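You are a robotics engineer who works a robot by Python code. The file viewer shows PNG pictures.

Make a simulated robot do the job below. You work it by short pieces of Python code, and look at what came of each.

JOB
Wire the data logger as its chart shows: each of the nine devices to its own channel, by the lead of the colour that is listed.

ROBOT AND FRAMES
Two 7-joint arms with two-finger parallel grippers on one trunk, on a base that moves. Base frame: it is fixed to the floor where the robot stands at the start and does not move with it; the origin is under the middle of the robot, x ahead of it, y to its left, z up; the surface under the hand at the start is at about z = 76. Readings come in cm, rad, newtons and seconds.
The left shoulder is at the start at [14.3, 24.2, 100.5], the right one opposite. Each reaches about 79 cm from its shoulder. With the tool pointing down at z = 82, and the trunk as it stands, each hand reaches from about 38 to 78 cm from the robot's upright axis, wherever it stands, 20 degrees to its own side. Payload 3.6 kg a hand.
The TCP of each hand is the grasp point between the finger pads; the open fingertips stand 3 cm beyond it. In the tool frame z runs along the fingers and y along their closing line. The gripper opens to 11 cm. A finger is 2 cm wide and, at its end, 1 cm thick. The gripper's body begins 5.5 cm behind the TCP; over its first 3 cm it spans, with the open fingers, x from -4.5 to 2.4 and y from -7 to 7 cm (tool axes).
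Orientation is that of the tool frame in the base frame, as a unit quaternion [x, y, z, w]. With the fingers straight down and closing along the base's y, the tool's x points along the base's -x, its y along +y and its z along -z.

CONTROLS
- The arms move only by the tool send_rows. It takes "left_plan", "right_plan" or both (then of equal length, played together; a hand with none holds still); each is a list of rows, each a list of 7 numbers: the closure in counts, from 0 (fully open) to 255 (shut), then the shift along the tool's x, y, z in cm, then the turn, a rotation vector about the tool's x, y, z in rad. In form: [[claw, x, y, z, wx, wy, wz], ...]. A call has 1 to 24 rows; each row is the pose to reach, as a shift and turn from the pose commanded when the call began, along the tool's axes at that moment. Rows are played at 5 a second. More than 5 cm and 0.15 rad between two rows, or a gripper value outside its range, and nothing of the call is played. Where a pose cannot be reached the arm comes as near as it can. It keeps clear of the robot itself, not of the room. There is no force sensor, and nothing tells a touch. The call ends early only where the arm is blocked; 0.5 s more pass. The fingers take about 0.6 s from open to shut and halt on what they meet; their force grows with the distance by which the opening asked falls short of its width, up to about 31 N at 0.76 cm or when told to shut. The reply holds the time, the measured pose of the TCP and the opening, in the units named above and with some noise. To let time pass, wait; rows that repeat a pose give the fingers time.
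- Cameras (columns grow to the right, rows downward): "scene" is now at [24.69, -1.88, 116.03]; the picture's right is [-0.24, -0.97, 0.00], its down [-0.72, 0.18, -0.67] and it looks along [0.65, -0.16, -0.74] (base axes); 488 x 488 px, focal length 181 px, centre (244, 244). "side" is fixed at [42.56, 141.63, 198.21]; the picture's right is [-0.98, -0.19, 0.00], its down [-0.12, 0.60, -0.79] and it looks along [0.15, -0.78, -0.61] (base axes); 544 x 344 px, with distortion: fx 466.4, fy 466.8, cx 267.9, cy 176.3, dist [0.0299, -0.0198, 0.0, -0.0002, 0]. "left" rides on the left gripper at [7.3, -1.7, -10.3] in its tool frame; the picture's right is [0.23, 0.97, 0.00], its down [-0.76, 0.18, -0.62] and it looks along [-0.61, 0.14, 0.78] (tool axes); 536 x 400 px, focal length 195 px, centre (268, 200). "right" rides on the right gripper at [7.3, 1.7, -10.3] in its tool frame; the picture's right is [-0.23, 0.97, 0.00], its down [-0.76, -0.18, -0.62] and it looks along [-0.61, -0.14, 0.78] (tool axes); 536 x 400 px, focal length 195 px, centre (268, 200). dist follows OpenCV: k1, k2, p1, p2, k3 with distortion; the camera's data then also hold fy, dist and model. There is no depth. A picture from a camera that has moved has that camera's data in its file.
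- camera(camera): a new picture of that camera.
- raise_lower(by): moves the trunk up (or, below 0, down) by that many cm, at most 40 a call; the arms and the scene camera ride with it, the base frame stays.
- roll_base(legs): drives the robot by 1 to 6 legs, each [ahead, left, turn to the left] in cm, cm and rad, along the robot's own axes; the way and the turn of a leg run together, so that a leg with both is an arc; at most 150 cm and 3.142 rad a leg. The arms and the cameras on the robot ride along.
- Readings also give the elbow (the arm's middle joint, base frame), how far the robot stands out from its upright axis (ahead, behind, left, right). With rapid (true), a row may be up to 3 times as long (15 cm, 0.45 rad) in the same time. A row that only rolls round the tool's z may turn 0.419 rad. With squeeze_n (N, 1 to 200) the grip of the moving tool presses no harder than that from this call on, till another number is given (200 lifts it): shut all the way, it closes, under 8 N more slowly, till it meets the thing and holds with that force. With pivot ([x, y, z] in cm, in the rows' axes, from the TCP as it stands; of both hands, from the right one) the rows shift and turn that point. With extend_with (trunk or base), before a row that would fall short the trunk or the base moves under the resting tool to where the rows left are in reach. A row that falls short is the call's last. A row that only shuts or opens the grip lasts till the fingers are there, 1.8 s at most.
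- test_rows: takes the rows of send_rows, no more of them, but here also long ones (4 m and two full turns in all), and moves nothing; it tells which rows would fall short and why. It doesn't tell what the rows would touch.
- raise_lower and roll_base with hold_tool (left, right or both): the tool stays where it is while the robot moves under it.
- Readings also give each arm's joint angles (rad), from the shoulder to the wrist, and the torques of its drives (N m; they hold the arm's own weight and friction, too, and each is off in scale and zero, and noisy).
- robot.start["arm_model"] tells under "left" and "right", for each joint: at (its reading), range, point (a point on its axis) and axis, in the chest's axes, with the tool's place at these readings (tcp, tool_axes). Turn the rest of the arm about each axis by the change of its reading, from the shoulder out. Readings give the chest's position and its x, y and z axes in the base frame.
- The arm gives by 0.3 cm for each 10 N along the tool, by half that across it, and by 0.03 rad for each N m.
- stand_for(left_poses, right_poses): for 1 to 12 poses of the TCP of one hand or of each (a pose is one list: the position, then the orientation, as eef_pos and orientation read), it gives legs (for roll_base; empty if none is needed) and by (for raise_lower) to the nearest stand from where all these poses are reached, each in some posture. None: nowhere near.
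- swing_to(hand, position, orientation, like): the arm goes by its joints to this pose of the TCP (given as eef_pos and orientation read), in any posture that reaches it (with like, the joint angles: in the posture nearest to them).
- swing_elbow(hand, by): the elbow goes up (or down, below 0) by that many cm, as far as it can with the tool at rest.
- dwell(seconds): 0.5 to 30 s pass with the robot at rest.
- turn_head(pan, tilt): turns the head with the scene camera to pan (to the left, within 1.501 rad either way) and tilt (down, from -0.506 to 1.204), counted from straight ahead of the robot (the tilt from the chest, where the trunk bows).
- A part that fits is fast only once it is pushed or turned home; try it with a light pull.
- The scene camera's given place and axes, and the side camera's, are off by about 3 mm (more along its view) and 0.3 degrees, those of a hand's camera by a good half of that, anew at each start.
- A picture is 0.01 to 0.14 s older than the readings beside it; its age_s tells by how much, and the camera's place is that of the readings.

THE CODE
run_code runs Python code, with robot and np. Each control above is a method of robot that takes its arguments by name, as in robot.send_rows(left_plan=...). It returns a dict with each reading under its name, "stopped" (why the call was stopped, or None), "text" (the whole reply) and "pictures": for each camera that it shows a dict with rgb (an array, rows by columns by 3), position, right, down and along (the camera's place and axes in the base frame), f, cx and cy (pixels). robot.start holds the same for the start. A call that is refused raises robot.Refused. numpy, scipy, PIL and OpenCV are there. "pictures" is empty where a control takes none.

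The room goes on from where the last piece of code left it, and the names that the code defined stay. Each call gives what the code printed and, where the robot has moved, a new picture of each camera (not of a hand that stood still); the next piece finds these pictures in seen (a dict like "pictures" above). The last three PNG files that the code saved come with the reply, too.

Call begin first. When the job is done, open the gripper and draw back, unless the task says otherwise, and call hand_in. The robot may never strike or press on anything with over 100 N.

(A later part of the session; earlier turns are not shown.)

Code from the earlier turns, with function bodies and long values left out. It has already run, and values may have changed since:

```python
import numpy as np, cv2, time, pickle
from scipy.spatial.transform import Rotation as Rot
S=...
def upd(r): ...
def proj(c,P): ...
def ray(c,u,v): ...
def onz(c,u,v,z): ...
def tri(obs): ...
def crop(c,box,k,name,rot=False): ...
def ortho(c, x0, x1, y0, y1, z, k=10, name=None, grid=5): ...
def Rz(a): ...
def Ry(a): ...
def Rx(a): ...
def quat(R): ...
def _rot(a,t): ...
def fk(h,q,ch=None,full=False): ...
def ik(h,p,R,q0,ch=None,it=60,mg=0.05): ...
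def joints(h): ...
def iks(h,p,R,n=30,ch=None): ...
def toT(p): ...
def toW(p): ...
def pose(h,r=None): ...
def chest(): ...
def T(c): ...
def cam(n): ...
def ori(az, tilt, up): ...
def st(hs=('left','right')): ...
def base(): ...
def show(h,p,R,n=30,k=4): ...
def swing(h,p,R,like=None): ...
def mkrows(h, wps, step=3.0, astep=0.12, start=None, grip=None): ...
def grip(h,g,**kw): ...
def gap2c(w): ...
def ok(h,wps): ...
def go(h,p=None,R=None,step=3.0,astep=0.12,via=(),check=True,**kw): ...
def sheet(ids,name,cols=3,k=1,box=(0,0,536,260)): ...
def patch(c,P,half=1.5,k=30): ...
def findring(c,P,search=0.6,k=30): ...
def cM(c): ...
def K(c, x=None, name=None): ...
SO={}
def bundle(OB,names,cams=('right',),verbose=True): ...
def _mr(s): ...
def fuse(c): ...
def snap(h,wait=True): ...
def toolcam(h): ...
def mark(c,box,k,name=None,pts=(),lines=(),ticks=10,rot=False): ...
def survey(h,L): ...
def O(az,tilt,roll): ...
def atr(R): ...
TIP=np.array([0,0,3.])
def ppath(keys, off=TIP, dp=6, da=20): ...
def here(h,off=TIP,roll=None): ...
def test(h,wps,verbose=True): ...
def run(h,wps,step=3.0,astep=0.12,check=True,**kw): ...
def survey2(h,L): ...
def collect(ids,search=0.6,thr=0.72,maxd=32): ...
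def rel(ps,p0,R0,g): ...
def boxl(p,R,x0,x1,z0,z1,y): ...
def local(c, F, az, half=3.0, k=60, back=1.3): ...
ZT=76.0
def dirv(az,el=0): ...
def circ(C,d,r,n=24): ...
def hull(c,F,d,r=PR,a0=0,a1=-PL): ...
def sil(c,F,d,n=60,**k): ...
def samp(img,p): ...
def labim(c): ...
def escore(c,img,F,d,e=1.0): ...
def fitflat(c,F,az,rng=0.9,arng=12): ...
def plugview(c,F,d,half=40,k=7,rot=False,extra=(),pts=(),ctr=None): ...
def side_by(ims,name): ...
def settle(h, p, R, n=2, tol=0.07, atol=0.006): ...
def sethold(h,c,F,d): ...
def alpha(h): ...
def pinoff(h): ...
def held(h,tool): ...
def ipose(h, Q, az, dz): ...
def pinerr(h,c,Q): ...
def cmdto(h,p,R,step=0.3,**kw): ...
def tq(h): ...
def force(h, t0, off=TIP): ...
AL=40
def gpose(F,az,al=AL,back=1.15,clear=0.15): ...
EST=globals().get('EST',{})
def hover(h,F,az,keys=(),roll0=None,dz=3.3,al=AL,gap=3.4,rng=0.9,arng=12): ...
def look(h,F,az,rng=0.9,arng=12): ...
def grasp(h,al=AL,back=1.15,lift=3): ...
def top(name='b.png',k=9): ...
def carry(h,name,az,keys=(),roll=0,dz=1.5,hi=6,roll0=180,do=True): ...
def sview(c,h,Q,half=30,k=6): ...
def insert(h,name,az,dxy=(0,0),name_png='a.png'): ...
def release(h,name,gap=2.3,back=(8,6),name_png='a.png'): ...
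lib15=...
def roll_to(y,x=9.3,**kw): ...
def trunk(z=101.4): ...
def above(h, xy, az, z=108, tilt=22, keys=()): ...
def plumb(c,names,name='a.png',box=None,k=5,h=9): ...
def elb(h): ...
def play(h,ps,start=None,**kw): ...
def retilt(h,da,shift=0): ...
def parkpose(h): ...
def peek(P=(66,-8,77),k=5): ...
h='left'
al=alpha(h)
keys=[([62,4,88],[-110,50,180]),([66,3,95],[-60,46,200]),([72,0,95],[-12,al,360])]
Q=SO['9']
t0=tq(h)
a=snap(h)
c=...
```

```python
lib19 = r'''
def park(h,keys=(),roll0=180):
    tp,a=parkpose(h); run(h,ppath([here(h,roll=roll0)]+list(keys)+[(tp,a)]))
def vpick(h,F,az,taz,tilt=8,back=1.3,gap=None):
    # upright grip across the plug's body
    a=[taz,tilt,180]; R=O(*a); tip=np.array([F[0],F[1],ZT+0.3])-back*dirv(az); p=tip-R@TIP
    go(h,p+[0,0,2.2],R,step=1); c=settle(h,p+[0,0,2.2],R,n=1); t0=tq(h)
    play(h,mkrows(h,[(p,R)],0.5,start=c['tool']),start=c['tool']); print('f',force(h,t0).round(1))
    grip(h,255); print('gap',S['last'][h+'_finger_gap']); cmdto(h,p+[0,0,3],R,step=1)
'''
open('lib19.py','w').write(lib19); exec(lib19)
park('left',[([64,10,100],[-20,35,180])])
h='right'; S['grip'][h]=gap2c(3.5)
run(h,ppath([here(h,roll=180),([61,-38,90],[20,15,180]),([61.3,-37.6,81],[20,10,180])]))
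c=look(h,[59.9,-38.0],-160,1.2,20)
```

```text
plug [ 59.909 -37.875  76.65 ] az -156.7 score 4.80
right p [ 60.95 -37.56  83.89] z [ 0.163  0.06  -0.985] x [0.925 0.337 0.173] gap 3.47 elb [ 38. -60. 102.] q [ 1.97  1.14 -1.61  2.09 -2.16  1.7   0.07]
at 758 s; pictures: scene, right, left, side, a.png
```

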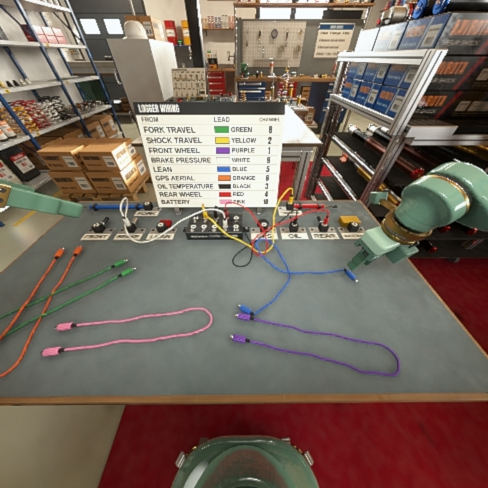

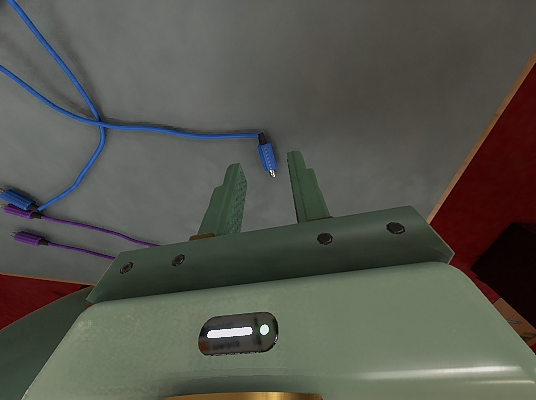

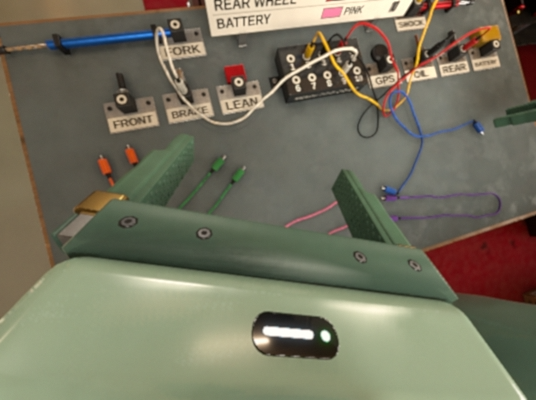

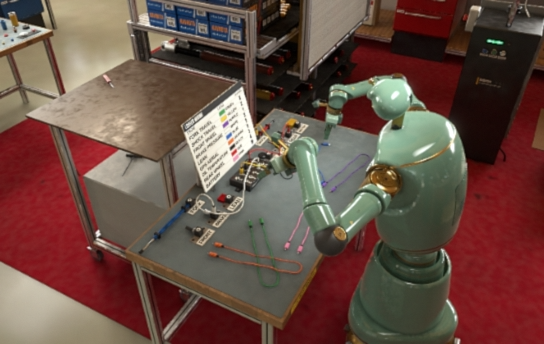

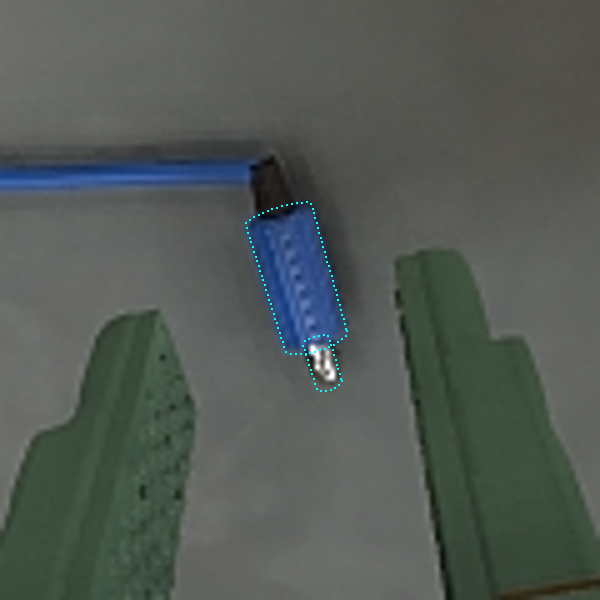

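```python
F,az=EST[h]; vpick(h,F,az,az+180)
a1=[az+180-105,8,180]
w=ppath([here(h,roll=180),([60,-36,85],[az+180,8,180]),([57,-20,86],[-30,8,180]),([60,0,83],a1),([61,5,78.5],a1),([61,5,76.45],a1)])
if ok(h,w):
    run(h,w,step=1.5,check=False); grip(h,gap2c(3.2)); go(h,pose(h)[0]+[0,0,6],step=1.5); st([h])
    run(h,ppath([here(h,roll=180),([60,0,95],[-40,10,180]),([60,-4,97],[60,35,180])])); park(h); top()
```

```text
f [ 0.3 -0.2 -1.3]
gap 1.16
right p [60.9   5.53 85.45] z [ 0.017 -0.136 -0.991] x [ 0.15  -0.979  0.137] gap 3.16 elb [ 51. -19. 102.] q [ 1.94 -0.37 -1.52  0.98 -2.38  2.17  1.99]
at 787 s; pictures: scene, right, side, b.png
```

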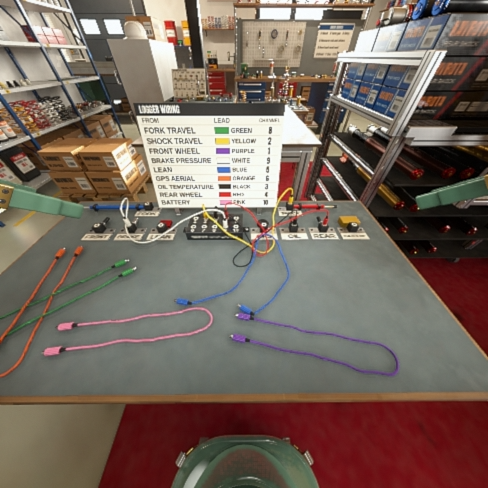

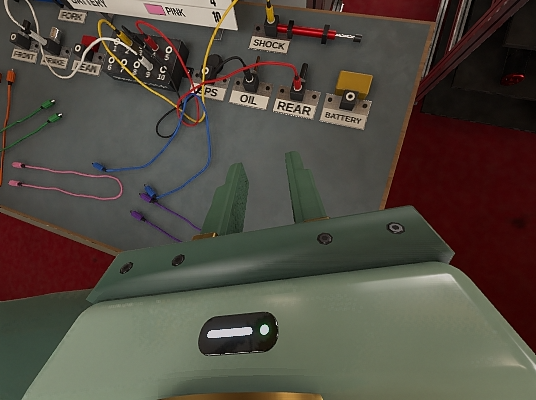

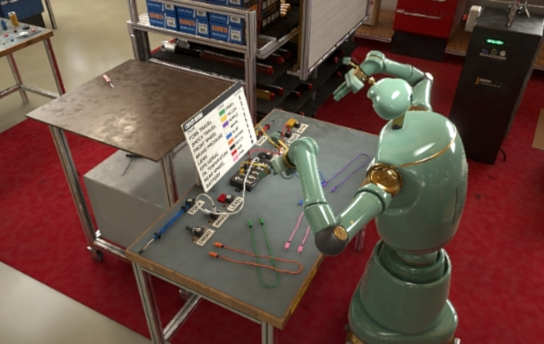

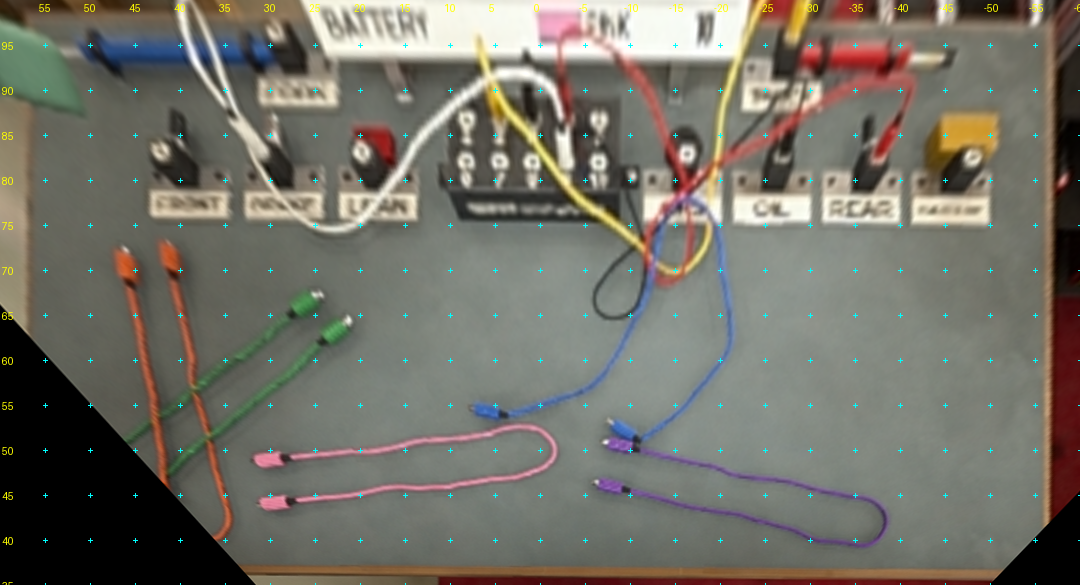

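```python
roll_to(18); trunk()
c=hover(h,[54.6,6.8],80,keys=[([56,0,94],[70,45,180])],roll0=180,gap=2.6)
ortho(c,49,60,-2,12,76.4,k=50,name='b.png',grid=1)
```

```text
base (array([ 9.73 , 17.663]), np.float64(-0.6449591768462035))
chest [ 22.319  17.665 101.05 ]
plug [54.403  7.285 76.65 ] az 79.0 score 4.13
right p [53.97  3.29 81.88] z [ 0.132  0.754 -0.644] x [0.11  0.635 0.765] gap 2.59 elb [ 35. -35.  94.] q [ 1.35  1.22 -1.17  2.34 -1.7   0.92 -0.71]
at 795 s; pictures: scene, right, left, side, a.png, b.png
```

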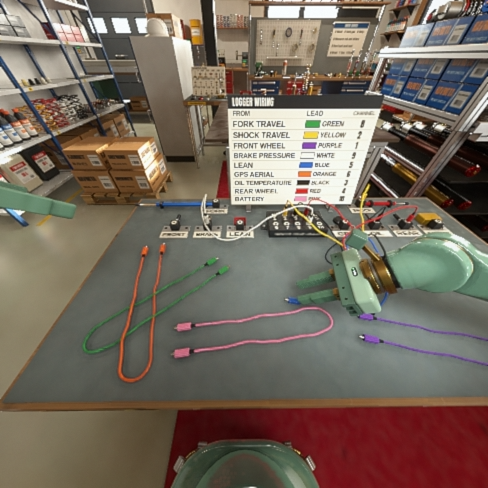

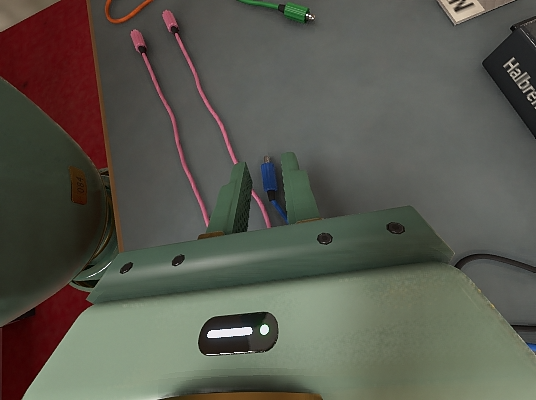

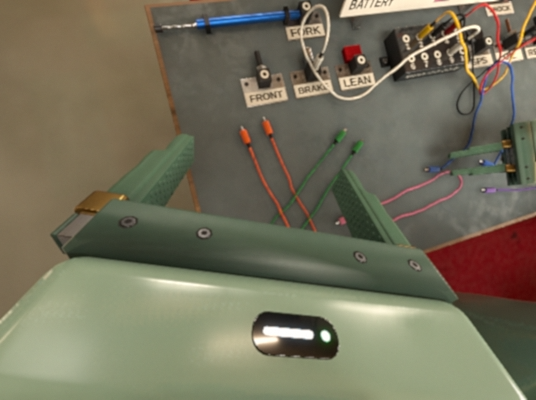

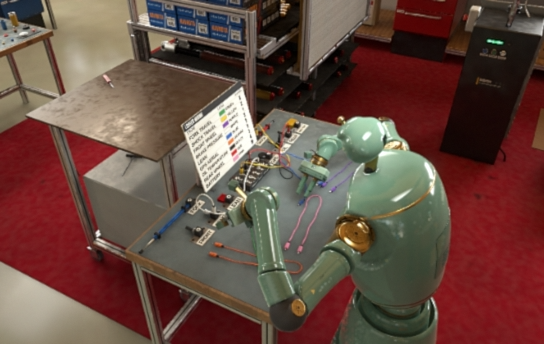

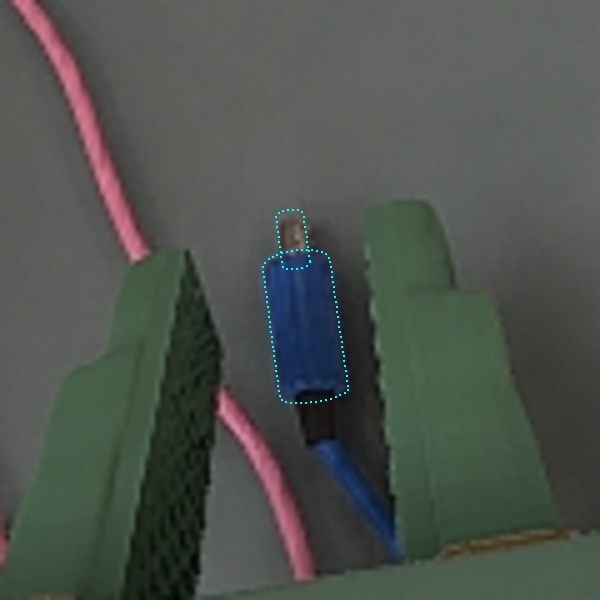

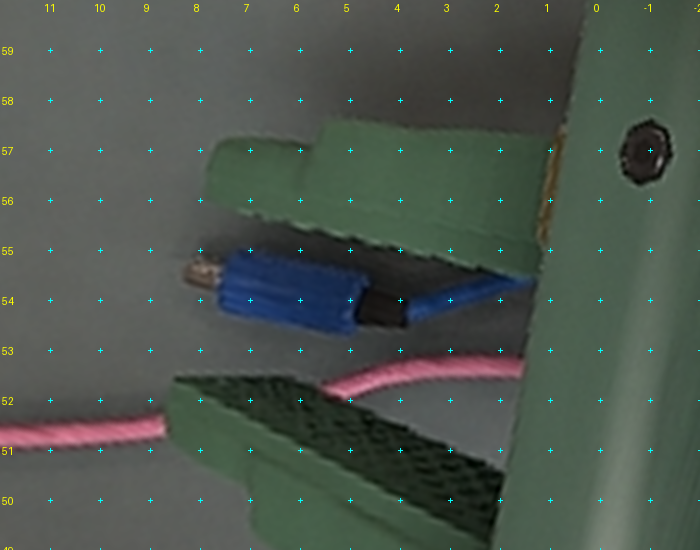

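```python
lib20 = r'''
def grasp(h,al=AL,back=1.15,lift=3,side=0.0):
    F1,az1=EST[h]; p,R=gpose(F1,az1,al,back); l=side*dirv(az1+90)
    go(h,p+l+[0,0,1.5],R,step=1); c=settle(h,p+l+[0,0,1.5],R,n=1)
    F2,az2,s=fitflat(c,F1,az1,0.1,4); print('refit',F2-F1,'%.1f %.2f'%(az2-az1,s))
    if np.linalg.norm(F2-F1)<0.25 and abs(az2-az1)<4: F1,az1=(F1+F2)/2,(az1+az2)/2
    p,R=gpose(F1,az1,al,back); t0=tq(h)
    play(h,mkrows(h,[(p+l,R)],0.4,start=c['tool']),start=c['tool']); print('f',force(h,t0).round(1))
    if side: cmdto(h,p,R,step=0.2)
    c1=snap(h); print('down',c1['tool'][0]-p,'f',force(h,t0).round(1))
    F2,az2,s=fitflat(c1,F1,az1,0.1,0); print('last fit',F2-F1)
    if np.linalg.norm(F2-F1)>0.2: F2,az2=F1,az1; print('last fit left out')
    grip(h,255); c2=snap(h); print('gap',S['last'][h+'_finger_gap'])
    tool=((c1['tool'][0]+c2['tool'][0])/2,Rot.from_matrix([c1['tool'][1],c2['tool'][1]]).mean().as_matrix())
    sethold(h,{'tool':tool},(F1+F2)/2,dirv(az2))
    cmdto(h,p+[0,0,lift],R,step=1); c3=snap(h)
    side_by([plugview(c1,F2,dirv(az2),half=32,k=6),plugview(c3,*held(h,c3['tool']),half=32,k=6)],'a.png')
'''
open('lib20.py','w').write(lib20); exec(lib20)
grasp(h,side=-0.5); al=alpha(h)
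keys=[([56,9,86],[79,48,180]),([64,14,94],[45,45,160]),([73,17,93],[10,al,0])]
if carry(h,'LEAN',10,keys=keys,roll=0,dz=-2,hi=10,do=False):
    c=carry(h,'LEAN',10,keys=keys,roll=0,dz=4,hi=10); plumb(c,['LEAN'],'b.png',box=(170,0,380,180),k=4.5)
```

```text
refit [-0.03  -0.024  0.   ] -0.3 3.90
f [ 0.6  0.5 -0.7]
down [ 0.093  0.008 -0.053] f [1.4 0.1 1.3]
last fit [ 0.014 -0.013  0.   ]
gap 1.18
hold [0.493 0.    4.029] alpha 40.0
right p [78.12 17.81 87.29] z [ 0.637  0.112 -0.762] x [-0.751 -0.132 -0.647] gap 1.18 elb [ 54. -10. 108.] q [ 2.23  0.18 -1.93  1.51 -2.29  1.21 -2.13]
pin [0.037 0.016 4.108]
at 817 s; pictures: scene, right, side, a.png, b.png
```

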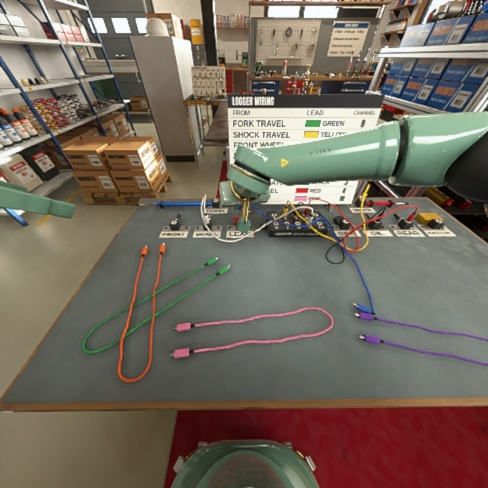

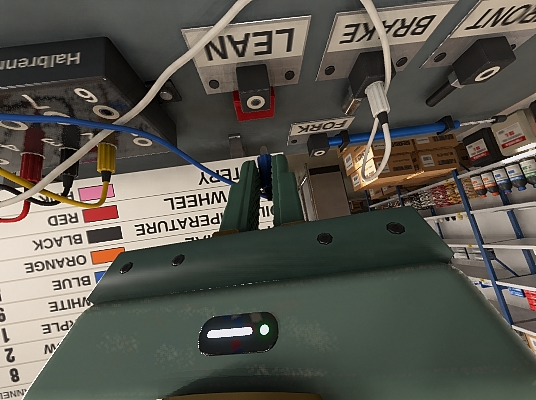

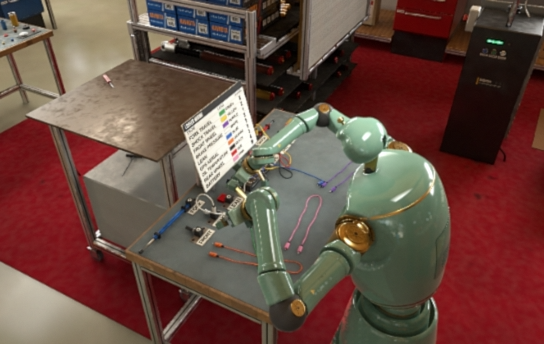

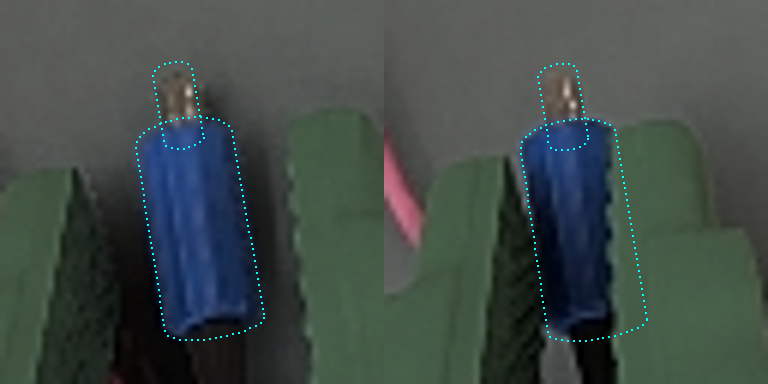

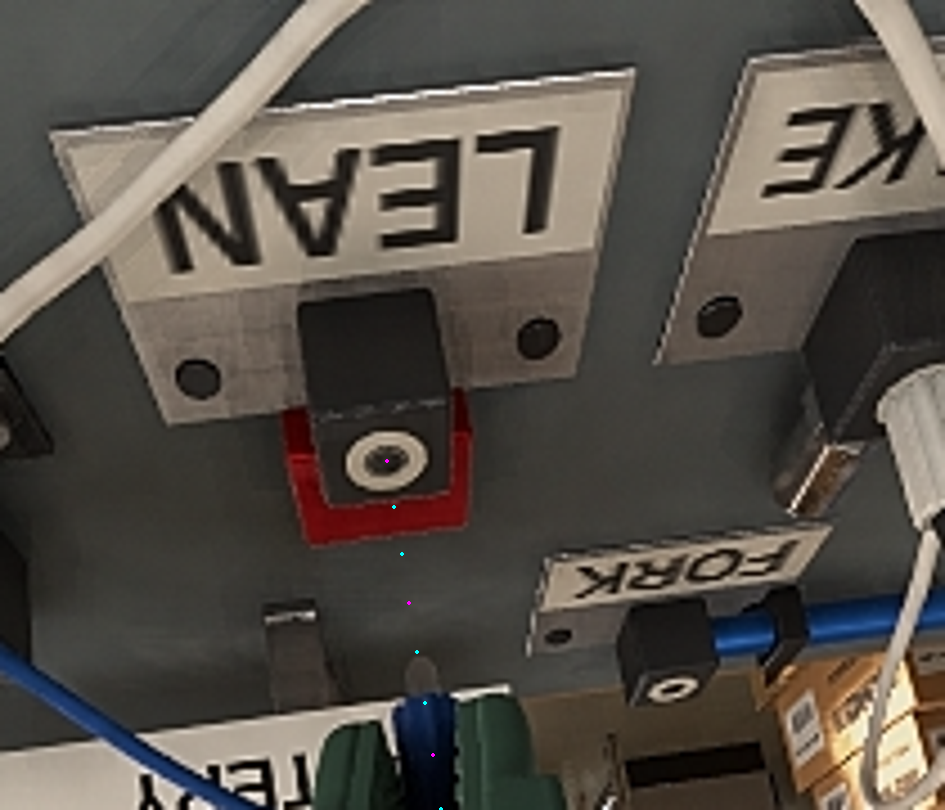

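```python
go(h,*ipose(h,SO['LEAN'],10,1.3),step=0.8)
if insert(h,'LEAN',10):
    release(h,'LEAN',gap=2.6,back=(4,9))
    run(h,ppath([here(h,roll=0),([66,12,100],[10,40,0]),([64,2,100],[40,42,180])]))
    roll_to(0); top()
```

```text
above [ 0.005 -0.139  0.629] ring (array([-0.075, -0.053,  0.   ]), 0.93)
   0.0 [-0.038  0.048  0.029] [-0.1  0.  -0.1]
   -0.4 [-0.03   0.012 -0.284] [ 1.3 -0.7  3.8]
   -0.8 [ 0.007  0.042 -0.453] [ 1.6 -0.6  6.5]
   -1.2 [-0.038  0.066 -0.609] [ 0.7 -1.4 11.3]
   -1.6 [ 0.086  0.053 -0.956] [ 1.1 -1.2 10.9]
   -1.9 [ 0.072  0.003 -0.951] [ 0.5 -1.8 16.9]
pull [-0.022  0.049 -0.799] [  0.5   0.1 -10.1]
push [ 0.053  0.041 -0.962] [-0.7 -0.3 10.1]
seated
base (array([9.039, 0.04 ]), np.float64(-0.9314380744116129))
at 849 s; pictures: scene, right, left, side, a.png, b.png
```

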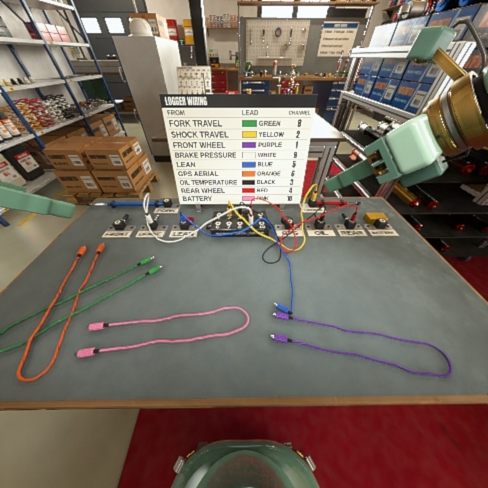

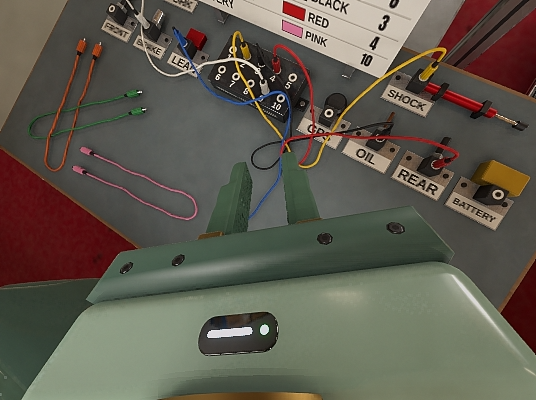

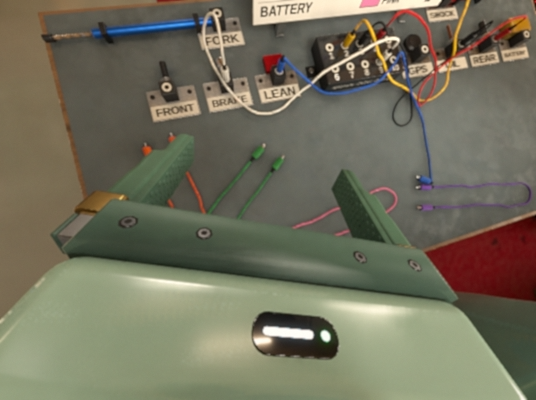

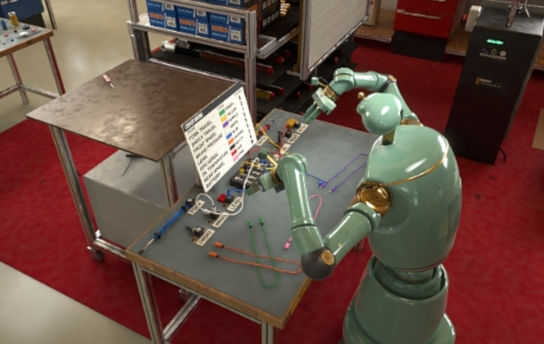

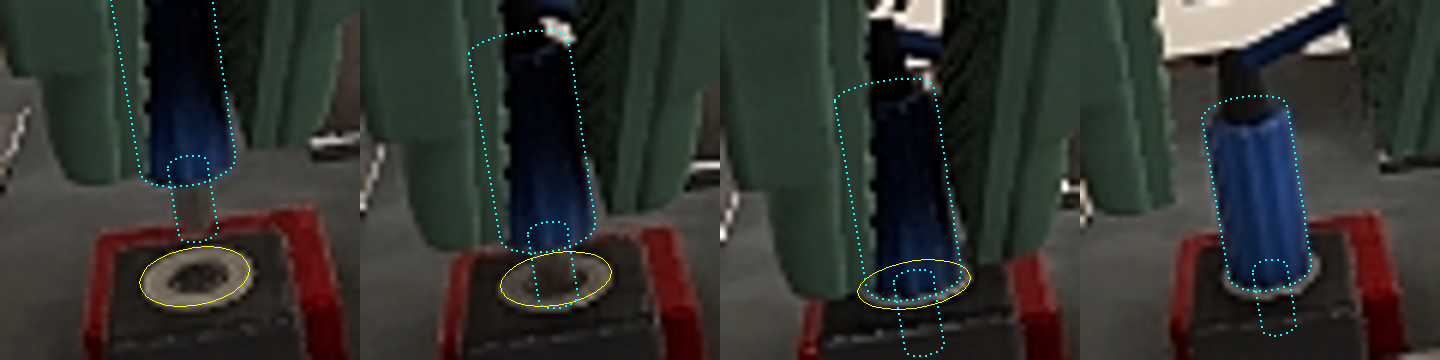

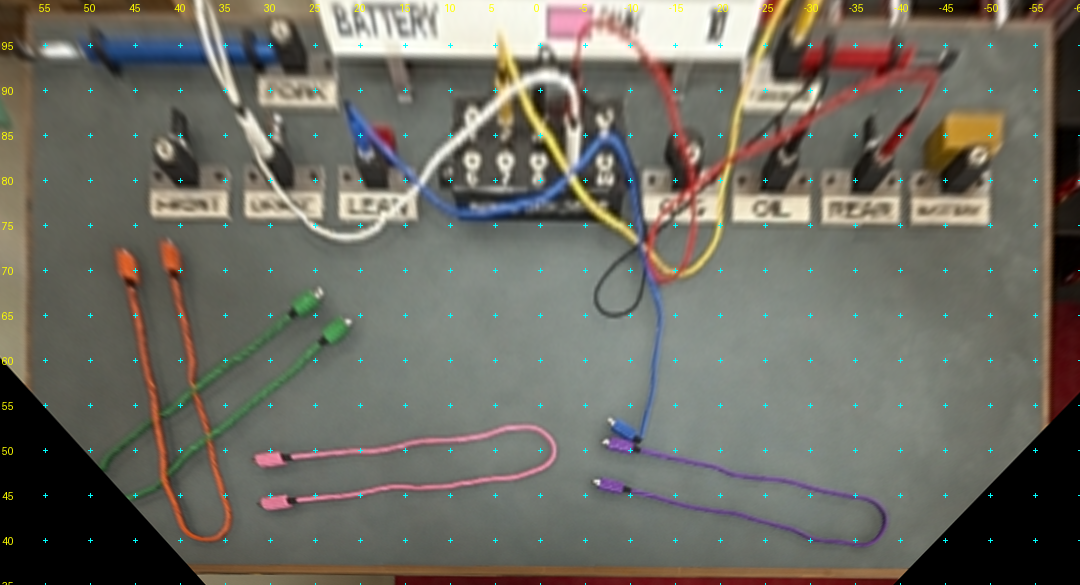

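```python
lib15=lib15.replace("z0+0.33","z0+0.25"); open('lib15.py','w').write(lib15); exec(lib15)
lib21 = r'''
def findcable(c,P,az,half=2.0,z=76.2):
    # most coloured place across the line through P
    l=dirv(az+90); d=dirv(az); s=np.arange(-half,half,0.03); img=labim(c); out=[]
    for a in(-1,0,1):
        Q=np.array([P[0],P[1],z])+a*d+s[:,None]*l; v=samp(img,proj(c,Q)); ch=np.hypot(v[:,1],v[:,2]); w=np.clip(ch-ch.max()*0.6,0,None)
        out.append(Q[0]+((w@s)/w.sum()-s[0])*l)
    dd=out[2]-out[0]; return out[1],np.degrees(np.arctan2(dd[1],dd[0]))
def pinch(h,P,az,tilt=5,gap=2.0):
    a=[az,tilt,180]; R=O(*a); p=np.array([P[0],P[1],76.25])-R@TIP; S['grip'][h]=gap2c(gap)
    go(h,p+[0,0,2],R,step=1); c=settle(h,p+[0,0,2],R,n=1); play(h,mkrows(h,[(p,R)],0.5,start=c['tool']),start=c['tool']); grip(h,255); print('gap',S['last'][h+'_finger_gap'])
    cmdto(h,p+[0,0,0.4],R); return p,R
'''
open('lib21.py','w').write(lib21); exec(lib21)
S['grip'][h]=gap2c(3)
run(h,ppath([here(h,roll=180),([54,-18,92],[75,15,180]),([48.8,-17,82],[80,5,180])])); c=snap(h); st([h])
Pp,az=findcable(c,[48.7,-16.5],80); print(Pp,az)
if abs(Pp[0]-48.7)<1 and abs(az-80)<20:
    p,R=pinch(h,Pp,az); cmdto(h,p+[-1.0,-5.5,0.3],R,step=0.7); grip(h,gap2c(2.6)); cmdto(h,p+[-1,-5.5,8],R,step=1.5)
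    c=hover(h,[53,-8.2],60,roll0=180,gap=2.8,arng=20)
```

```text
right p [ 48.85 -17.41  85.26] z [ 0.011  0.09  -0.996] x [0.171 0.981 0.09 ] gap 3.07 elb [ 44. -48. 103.] q [ 2.12  0.92 -1.59  2.44 -1.96  1.78 -0.44]
[ 48.68  -16.496  76.2  ] 78.86212299515861
gap 0.3
right hand would fall short: row 2, 3, 4 (row 2: joint 4 at its end (1 is at the shoulder); short by 3.1 cm and 0.227 rad; the last pose is in reach with the trunk moved by 5.0 cm; with extend_with the robot looks for a place from which the rows are in reach)
at 863 s; pictures: scene, right, side
```

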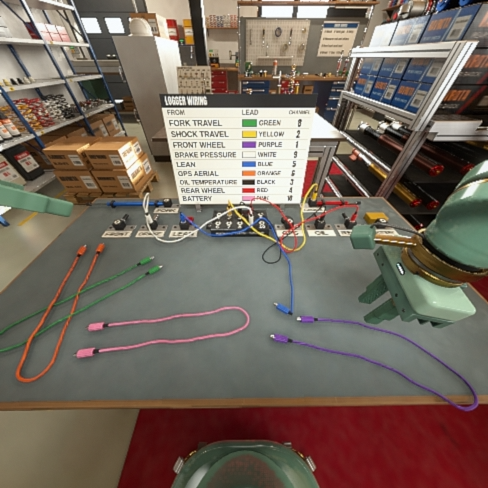

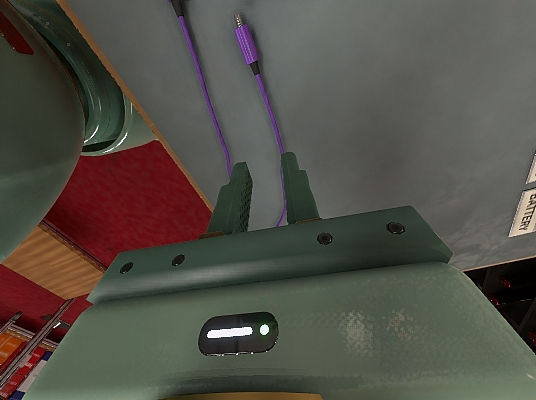

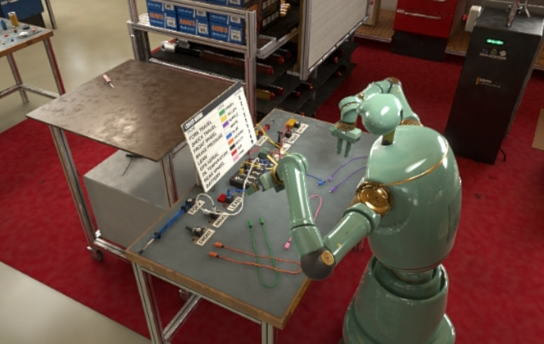

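```python
run(h,ppath([here(h,roll=180),([56,-16,92],[70,20,180])]))
roll_to(0,x=2)
c=hover(h,[53,-8.2],60,roll0=180,gap=2.8,arng=20)
```

```text
base (array([ 1.907, -0.001]), np.float64(-0.5876633973331202))
plug [52.676 -7.959 76.65 ] az 56.5 score 4.41
right p [ 51.4  -11.09  82.36] z [ 0.384  0.664 -0.642] x [0.321 0.555 0.767] gap 2.86 elb [ 33. -50.  94.] q [ 1.58  1.05 -1.4   2.36 -2.28  0.88  0.11]
at 869 s; pictures: scene, right, left, side, a.png
```

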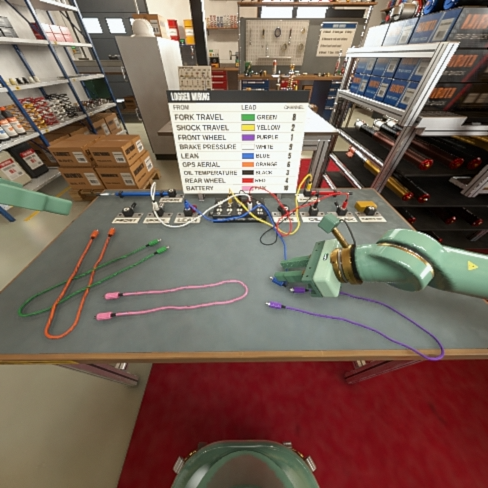

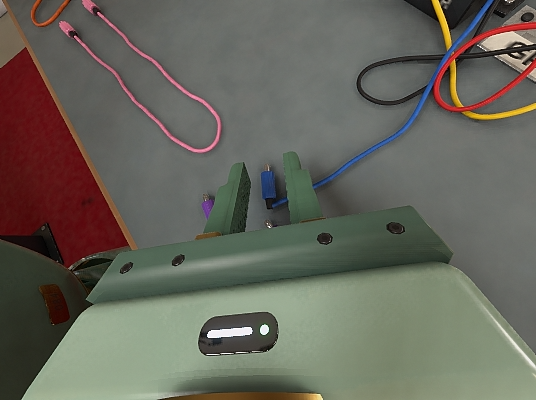

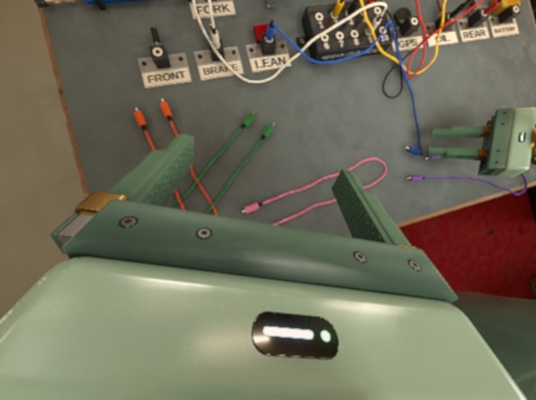

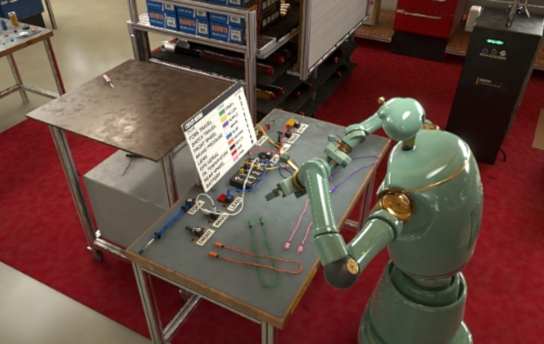

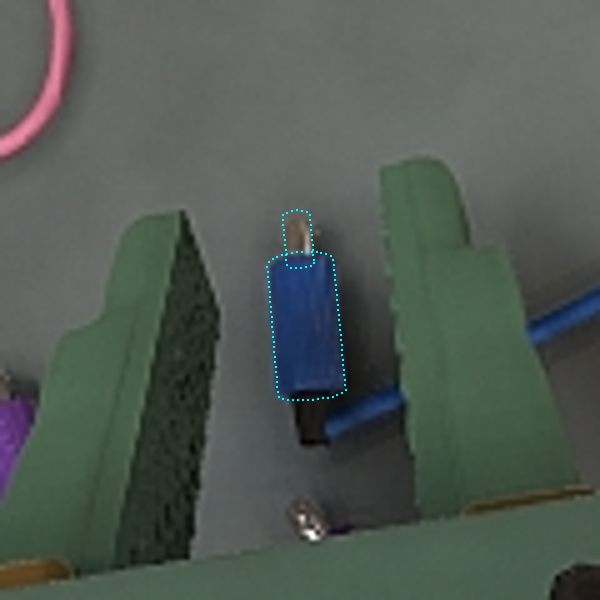

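```python
grip(h,gap2c(2.3)); grasp(h); al=alpha(h)
off=pinoff(h); run(h,ppath([here(h,off,180),([55,-8,88],[56,48,180]),([60,-6,98],[40,40,180])],off),step=2)
roll_to(0)
c=above(h,[77,-5],25,z=111,tilt=12); plumb(c,['8','10','5','GPS'],'b.png',k=5); st([h])
```

```text
refit [-0.035 -0.002  0.   ] 1.1 4.29
f [-0.  -0.7  0.7]
down [0.134 0.004 0.169] f [ 1.1  0.9 -0.9]
last fit [0.042 0.049 0.   ]
gap 1.16
hold [0.429 0.    4.085] alpha 40.2
base (array([ 9.408, -0.3  ]), np.float64(-0.8741422948985331))
right p [71.74 -5.41 99.71] z [ 0.19   0.087 -0.978] x [0.884 0.418 0.209] gap 1.15 elb [ 52. -30. 112.] q [ 2.33  0.26 -1.58  1.31 -1.97  1.93 -0.02]
at 885 s; pictures: scene, right, left, side, a.png, b.png
```

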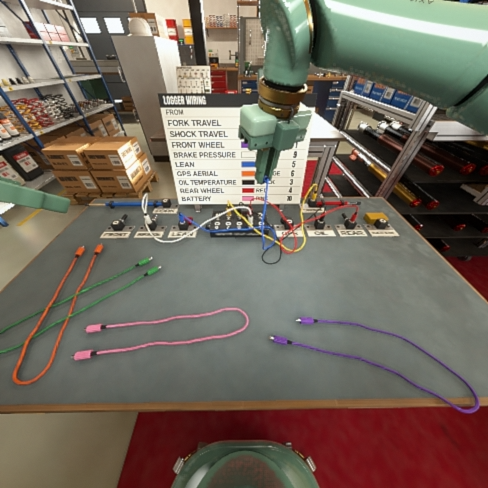

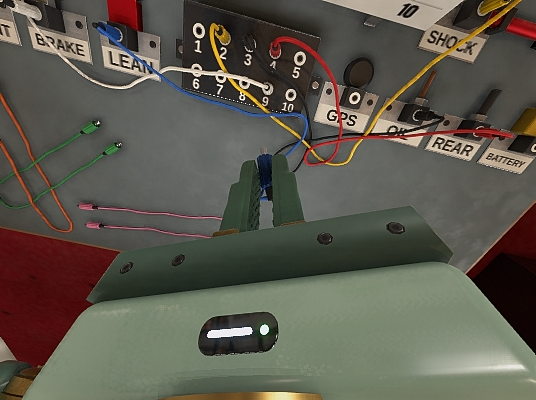

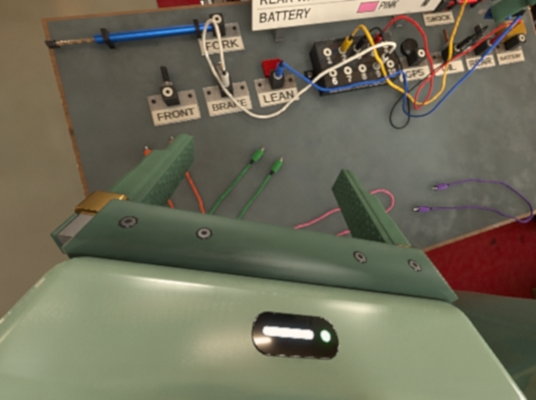

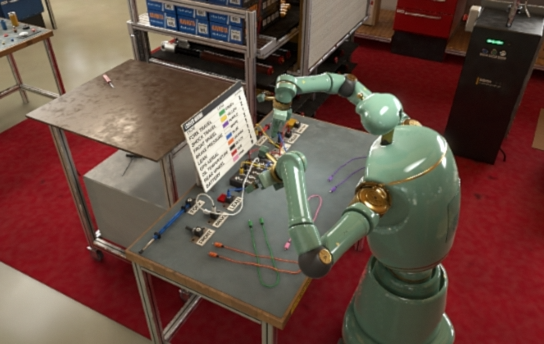

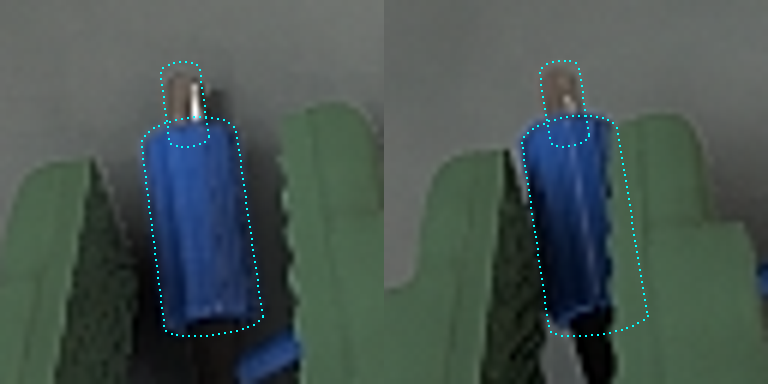

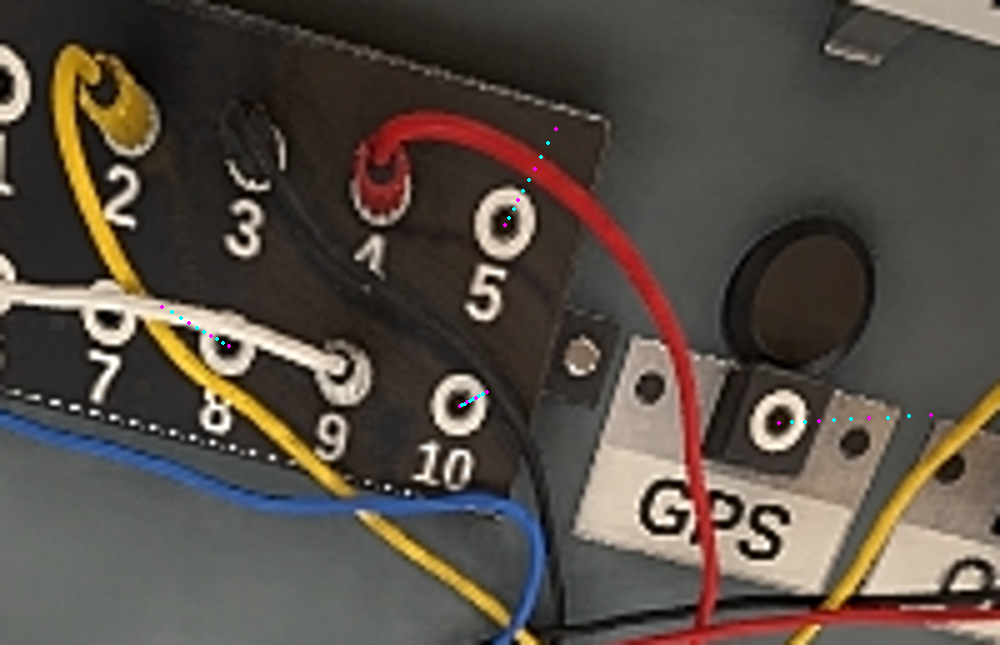

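```python
Q=SO['5']; AZ=18
run(h,ppath([here(h,off,180),([74,-6,98],[20,al,180]),([75,-6,97],[AZ,al,0]),(Q+[-2.2,0,11],[AZ,al,0])],off),step=1.5,astep=0.1); c=snap(h); st([h])
cl=snap('left'); mark(cl,(250,0,536,170),4,'a.png',ticks=0)
```

```text
right p [78.35 -7.52 94.87] z [ 0.617  0.193 -0.763] x [-0.728 -0.231 -0.646] gap 1.15 elb [ 51. -35. 112.] q [ 2.4   0.41 -1.92  1.6  -2.03  1.12 -2.46]
at 898 s; pictures: scene, right, side, a.png
```

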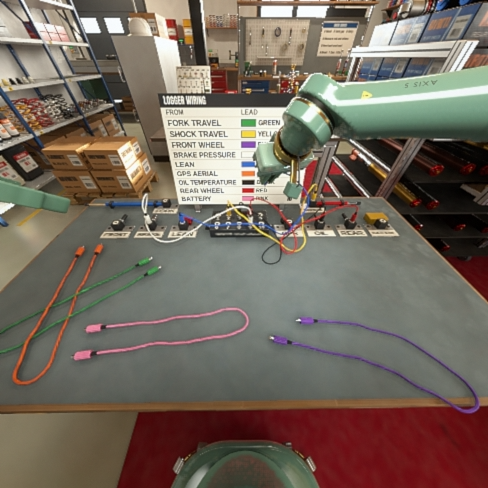

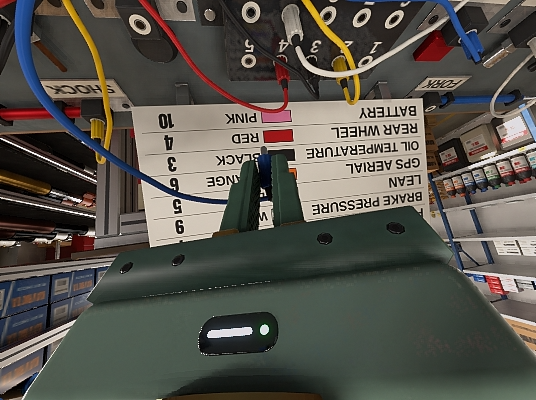

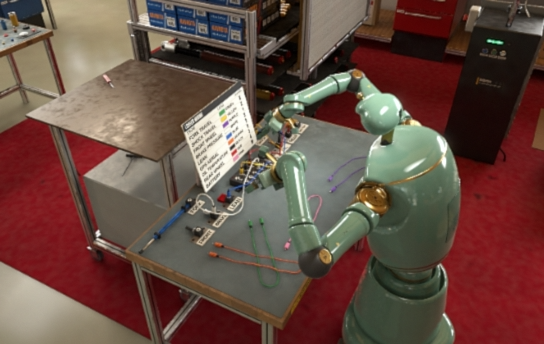

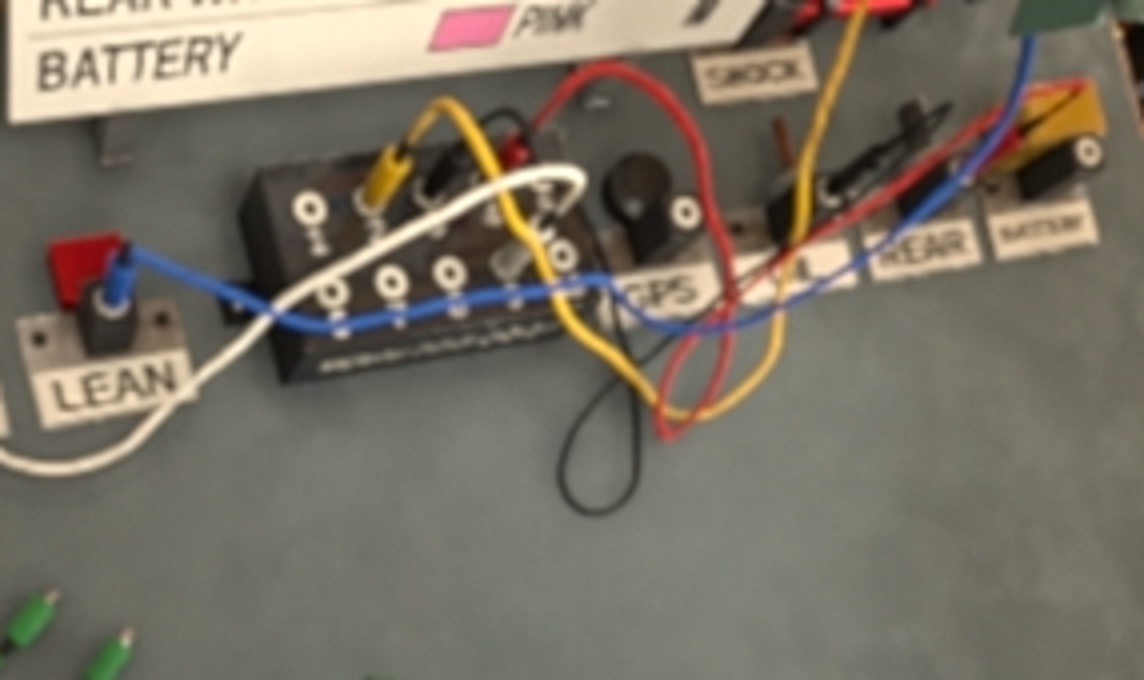

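```python
t0=tq(h); ims=[]
for dx,dy,dz in((-1.9,0,3.6),(0,0,3.4),(0,0,1.3)):
    go(h,*ipose(h,Q+[dx,dy,0],AZ,dz),step=0.6); c=snap(h); f=force(h,t0); print(f.round(1),pinerr(h,c,Q)); ims.append(sview(c,h,Q,65,4))
    if np.linalg.norm(f)>6: break
side_by(ims,'b.png')
```

```text
[ 1.4  0.4 -1. ] [-1.896  0.157  3.561]
[ 2.2  1.  -1.9] [-0.015 -0.134  3.286]
[ 3.5  1.6 -3. ] [-0.021  0.063  1.209]
at 905 s; pictures: scene, right, side, b.png
```

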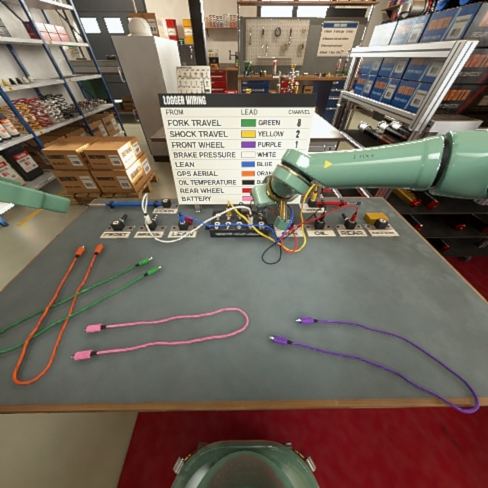

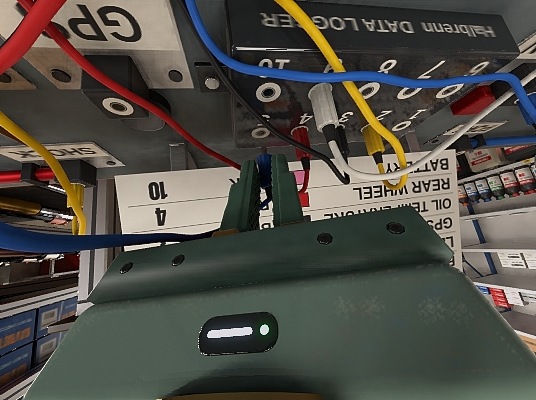

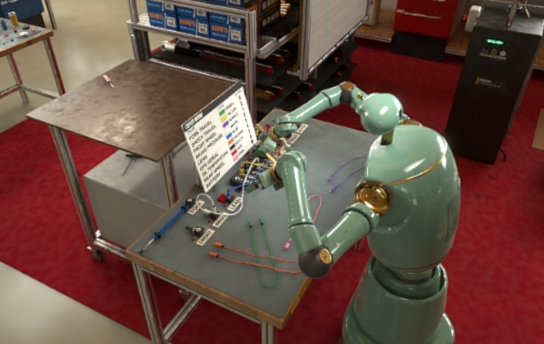

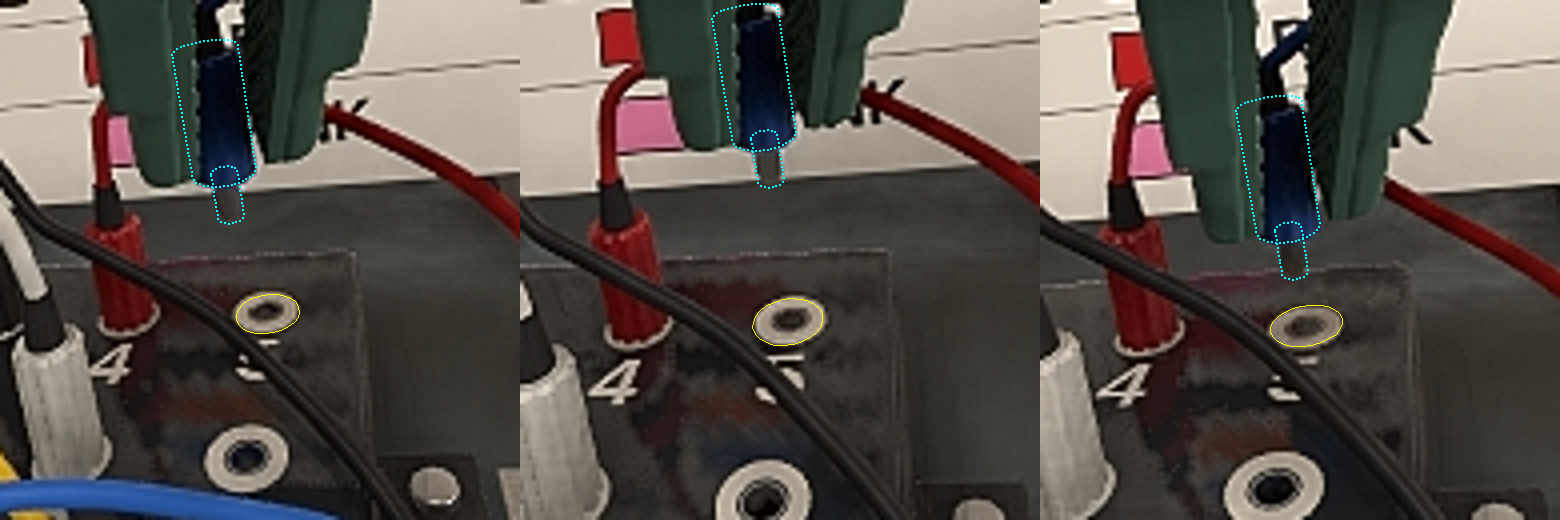

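```python
if insert(h,'5',AZ):
    release(h,'5',gap=2.1,back=(3,10))
    run(h,ppath([here(h,roll=0),([68,-11,101],[AZ,40,0]),([68,-10,101],[25,35,180])])); grip(h,0)
    c=above(h,[78.5,-8],20,z=109); plumb(c,['1','6','8','10','GPS'],'b.png',k=4.5)
```

```text
above [0.062 0.113 0.467] ring (array([0.066, 0.062, 0.   ]), 0.76)
   0.0 [0.081 0.02  0.005] [ 0.2 -0.   0.2]
   -0.4 [ 0.006  0.033 -0.228] [-1.6  1.8  3.4]
   -0.8 [ 0.056  0.045 -0.378] [-1.   1.8  6.1]
   -1.2 [ 0.008  0.002 -0.523] [-1.3  0.9 11.5]
   -1.6 [-0.024  0.011 -0.923] [ 0.4  1.  10.6]
   -1.9 [ 0.014 -0.013 -0.964] [-1.5  0.4 17. ]
pull [ 0.039  0.022 -1.059] [ 1.1  2.9 -3.2]
push [-0.036 -0.054 -0.973] [-0.9  2.8 11.8]
seated
at 934 s; pictures: scene, right, side, a.png, b.png
```

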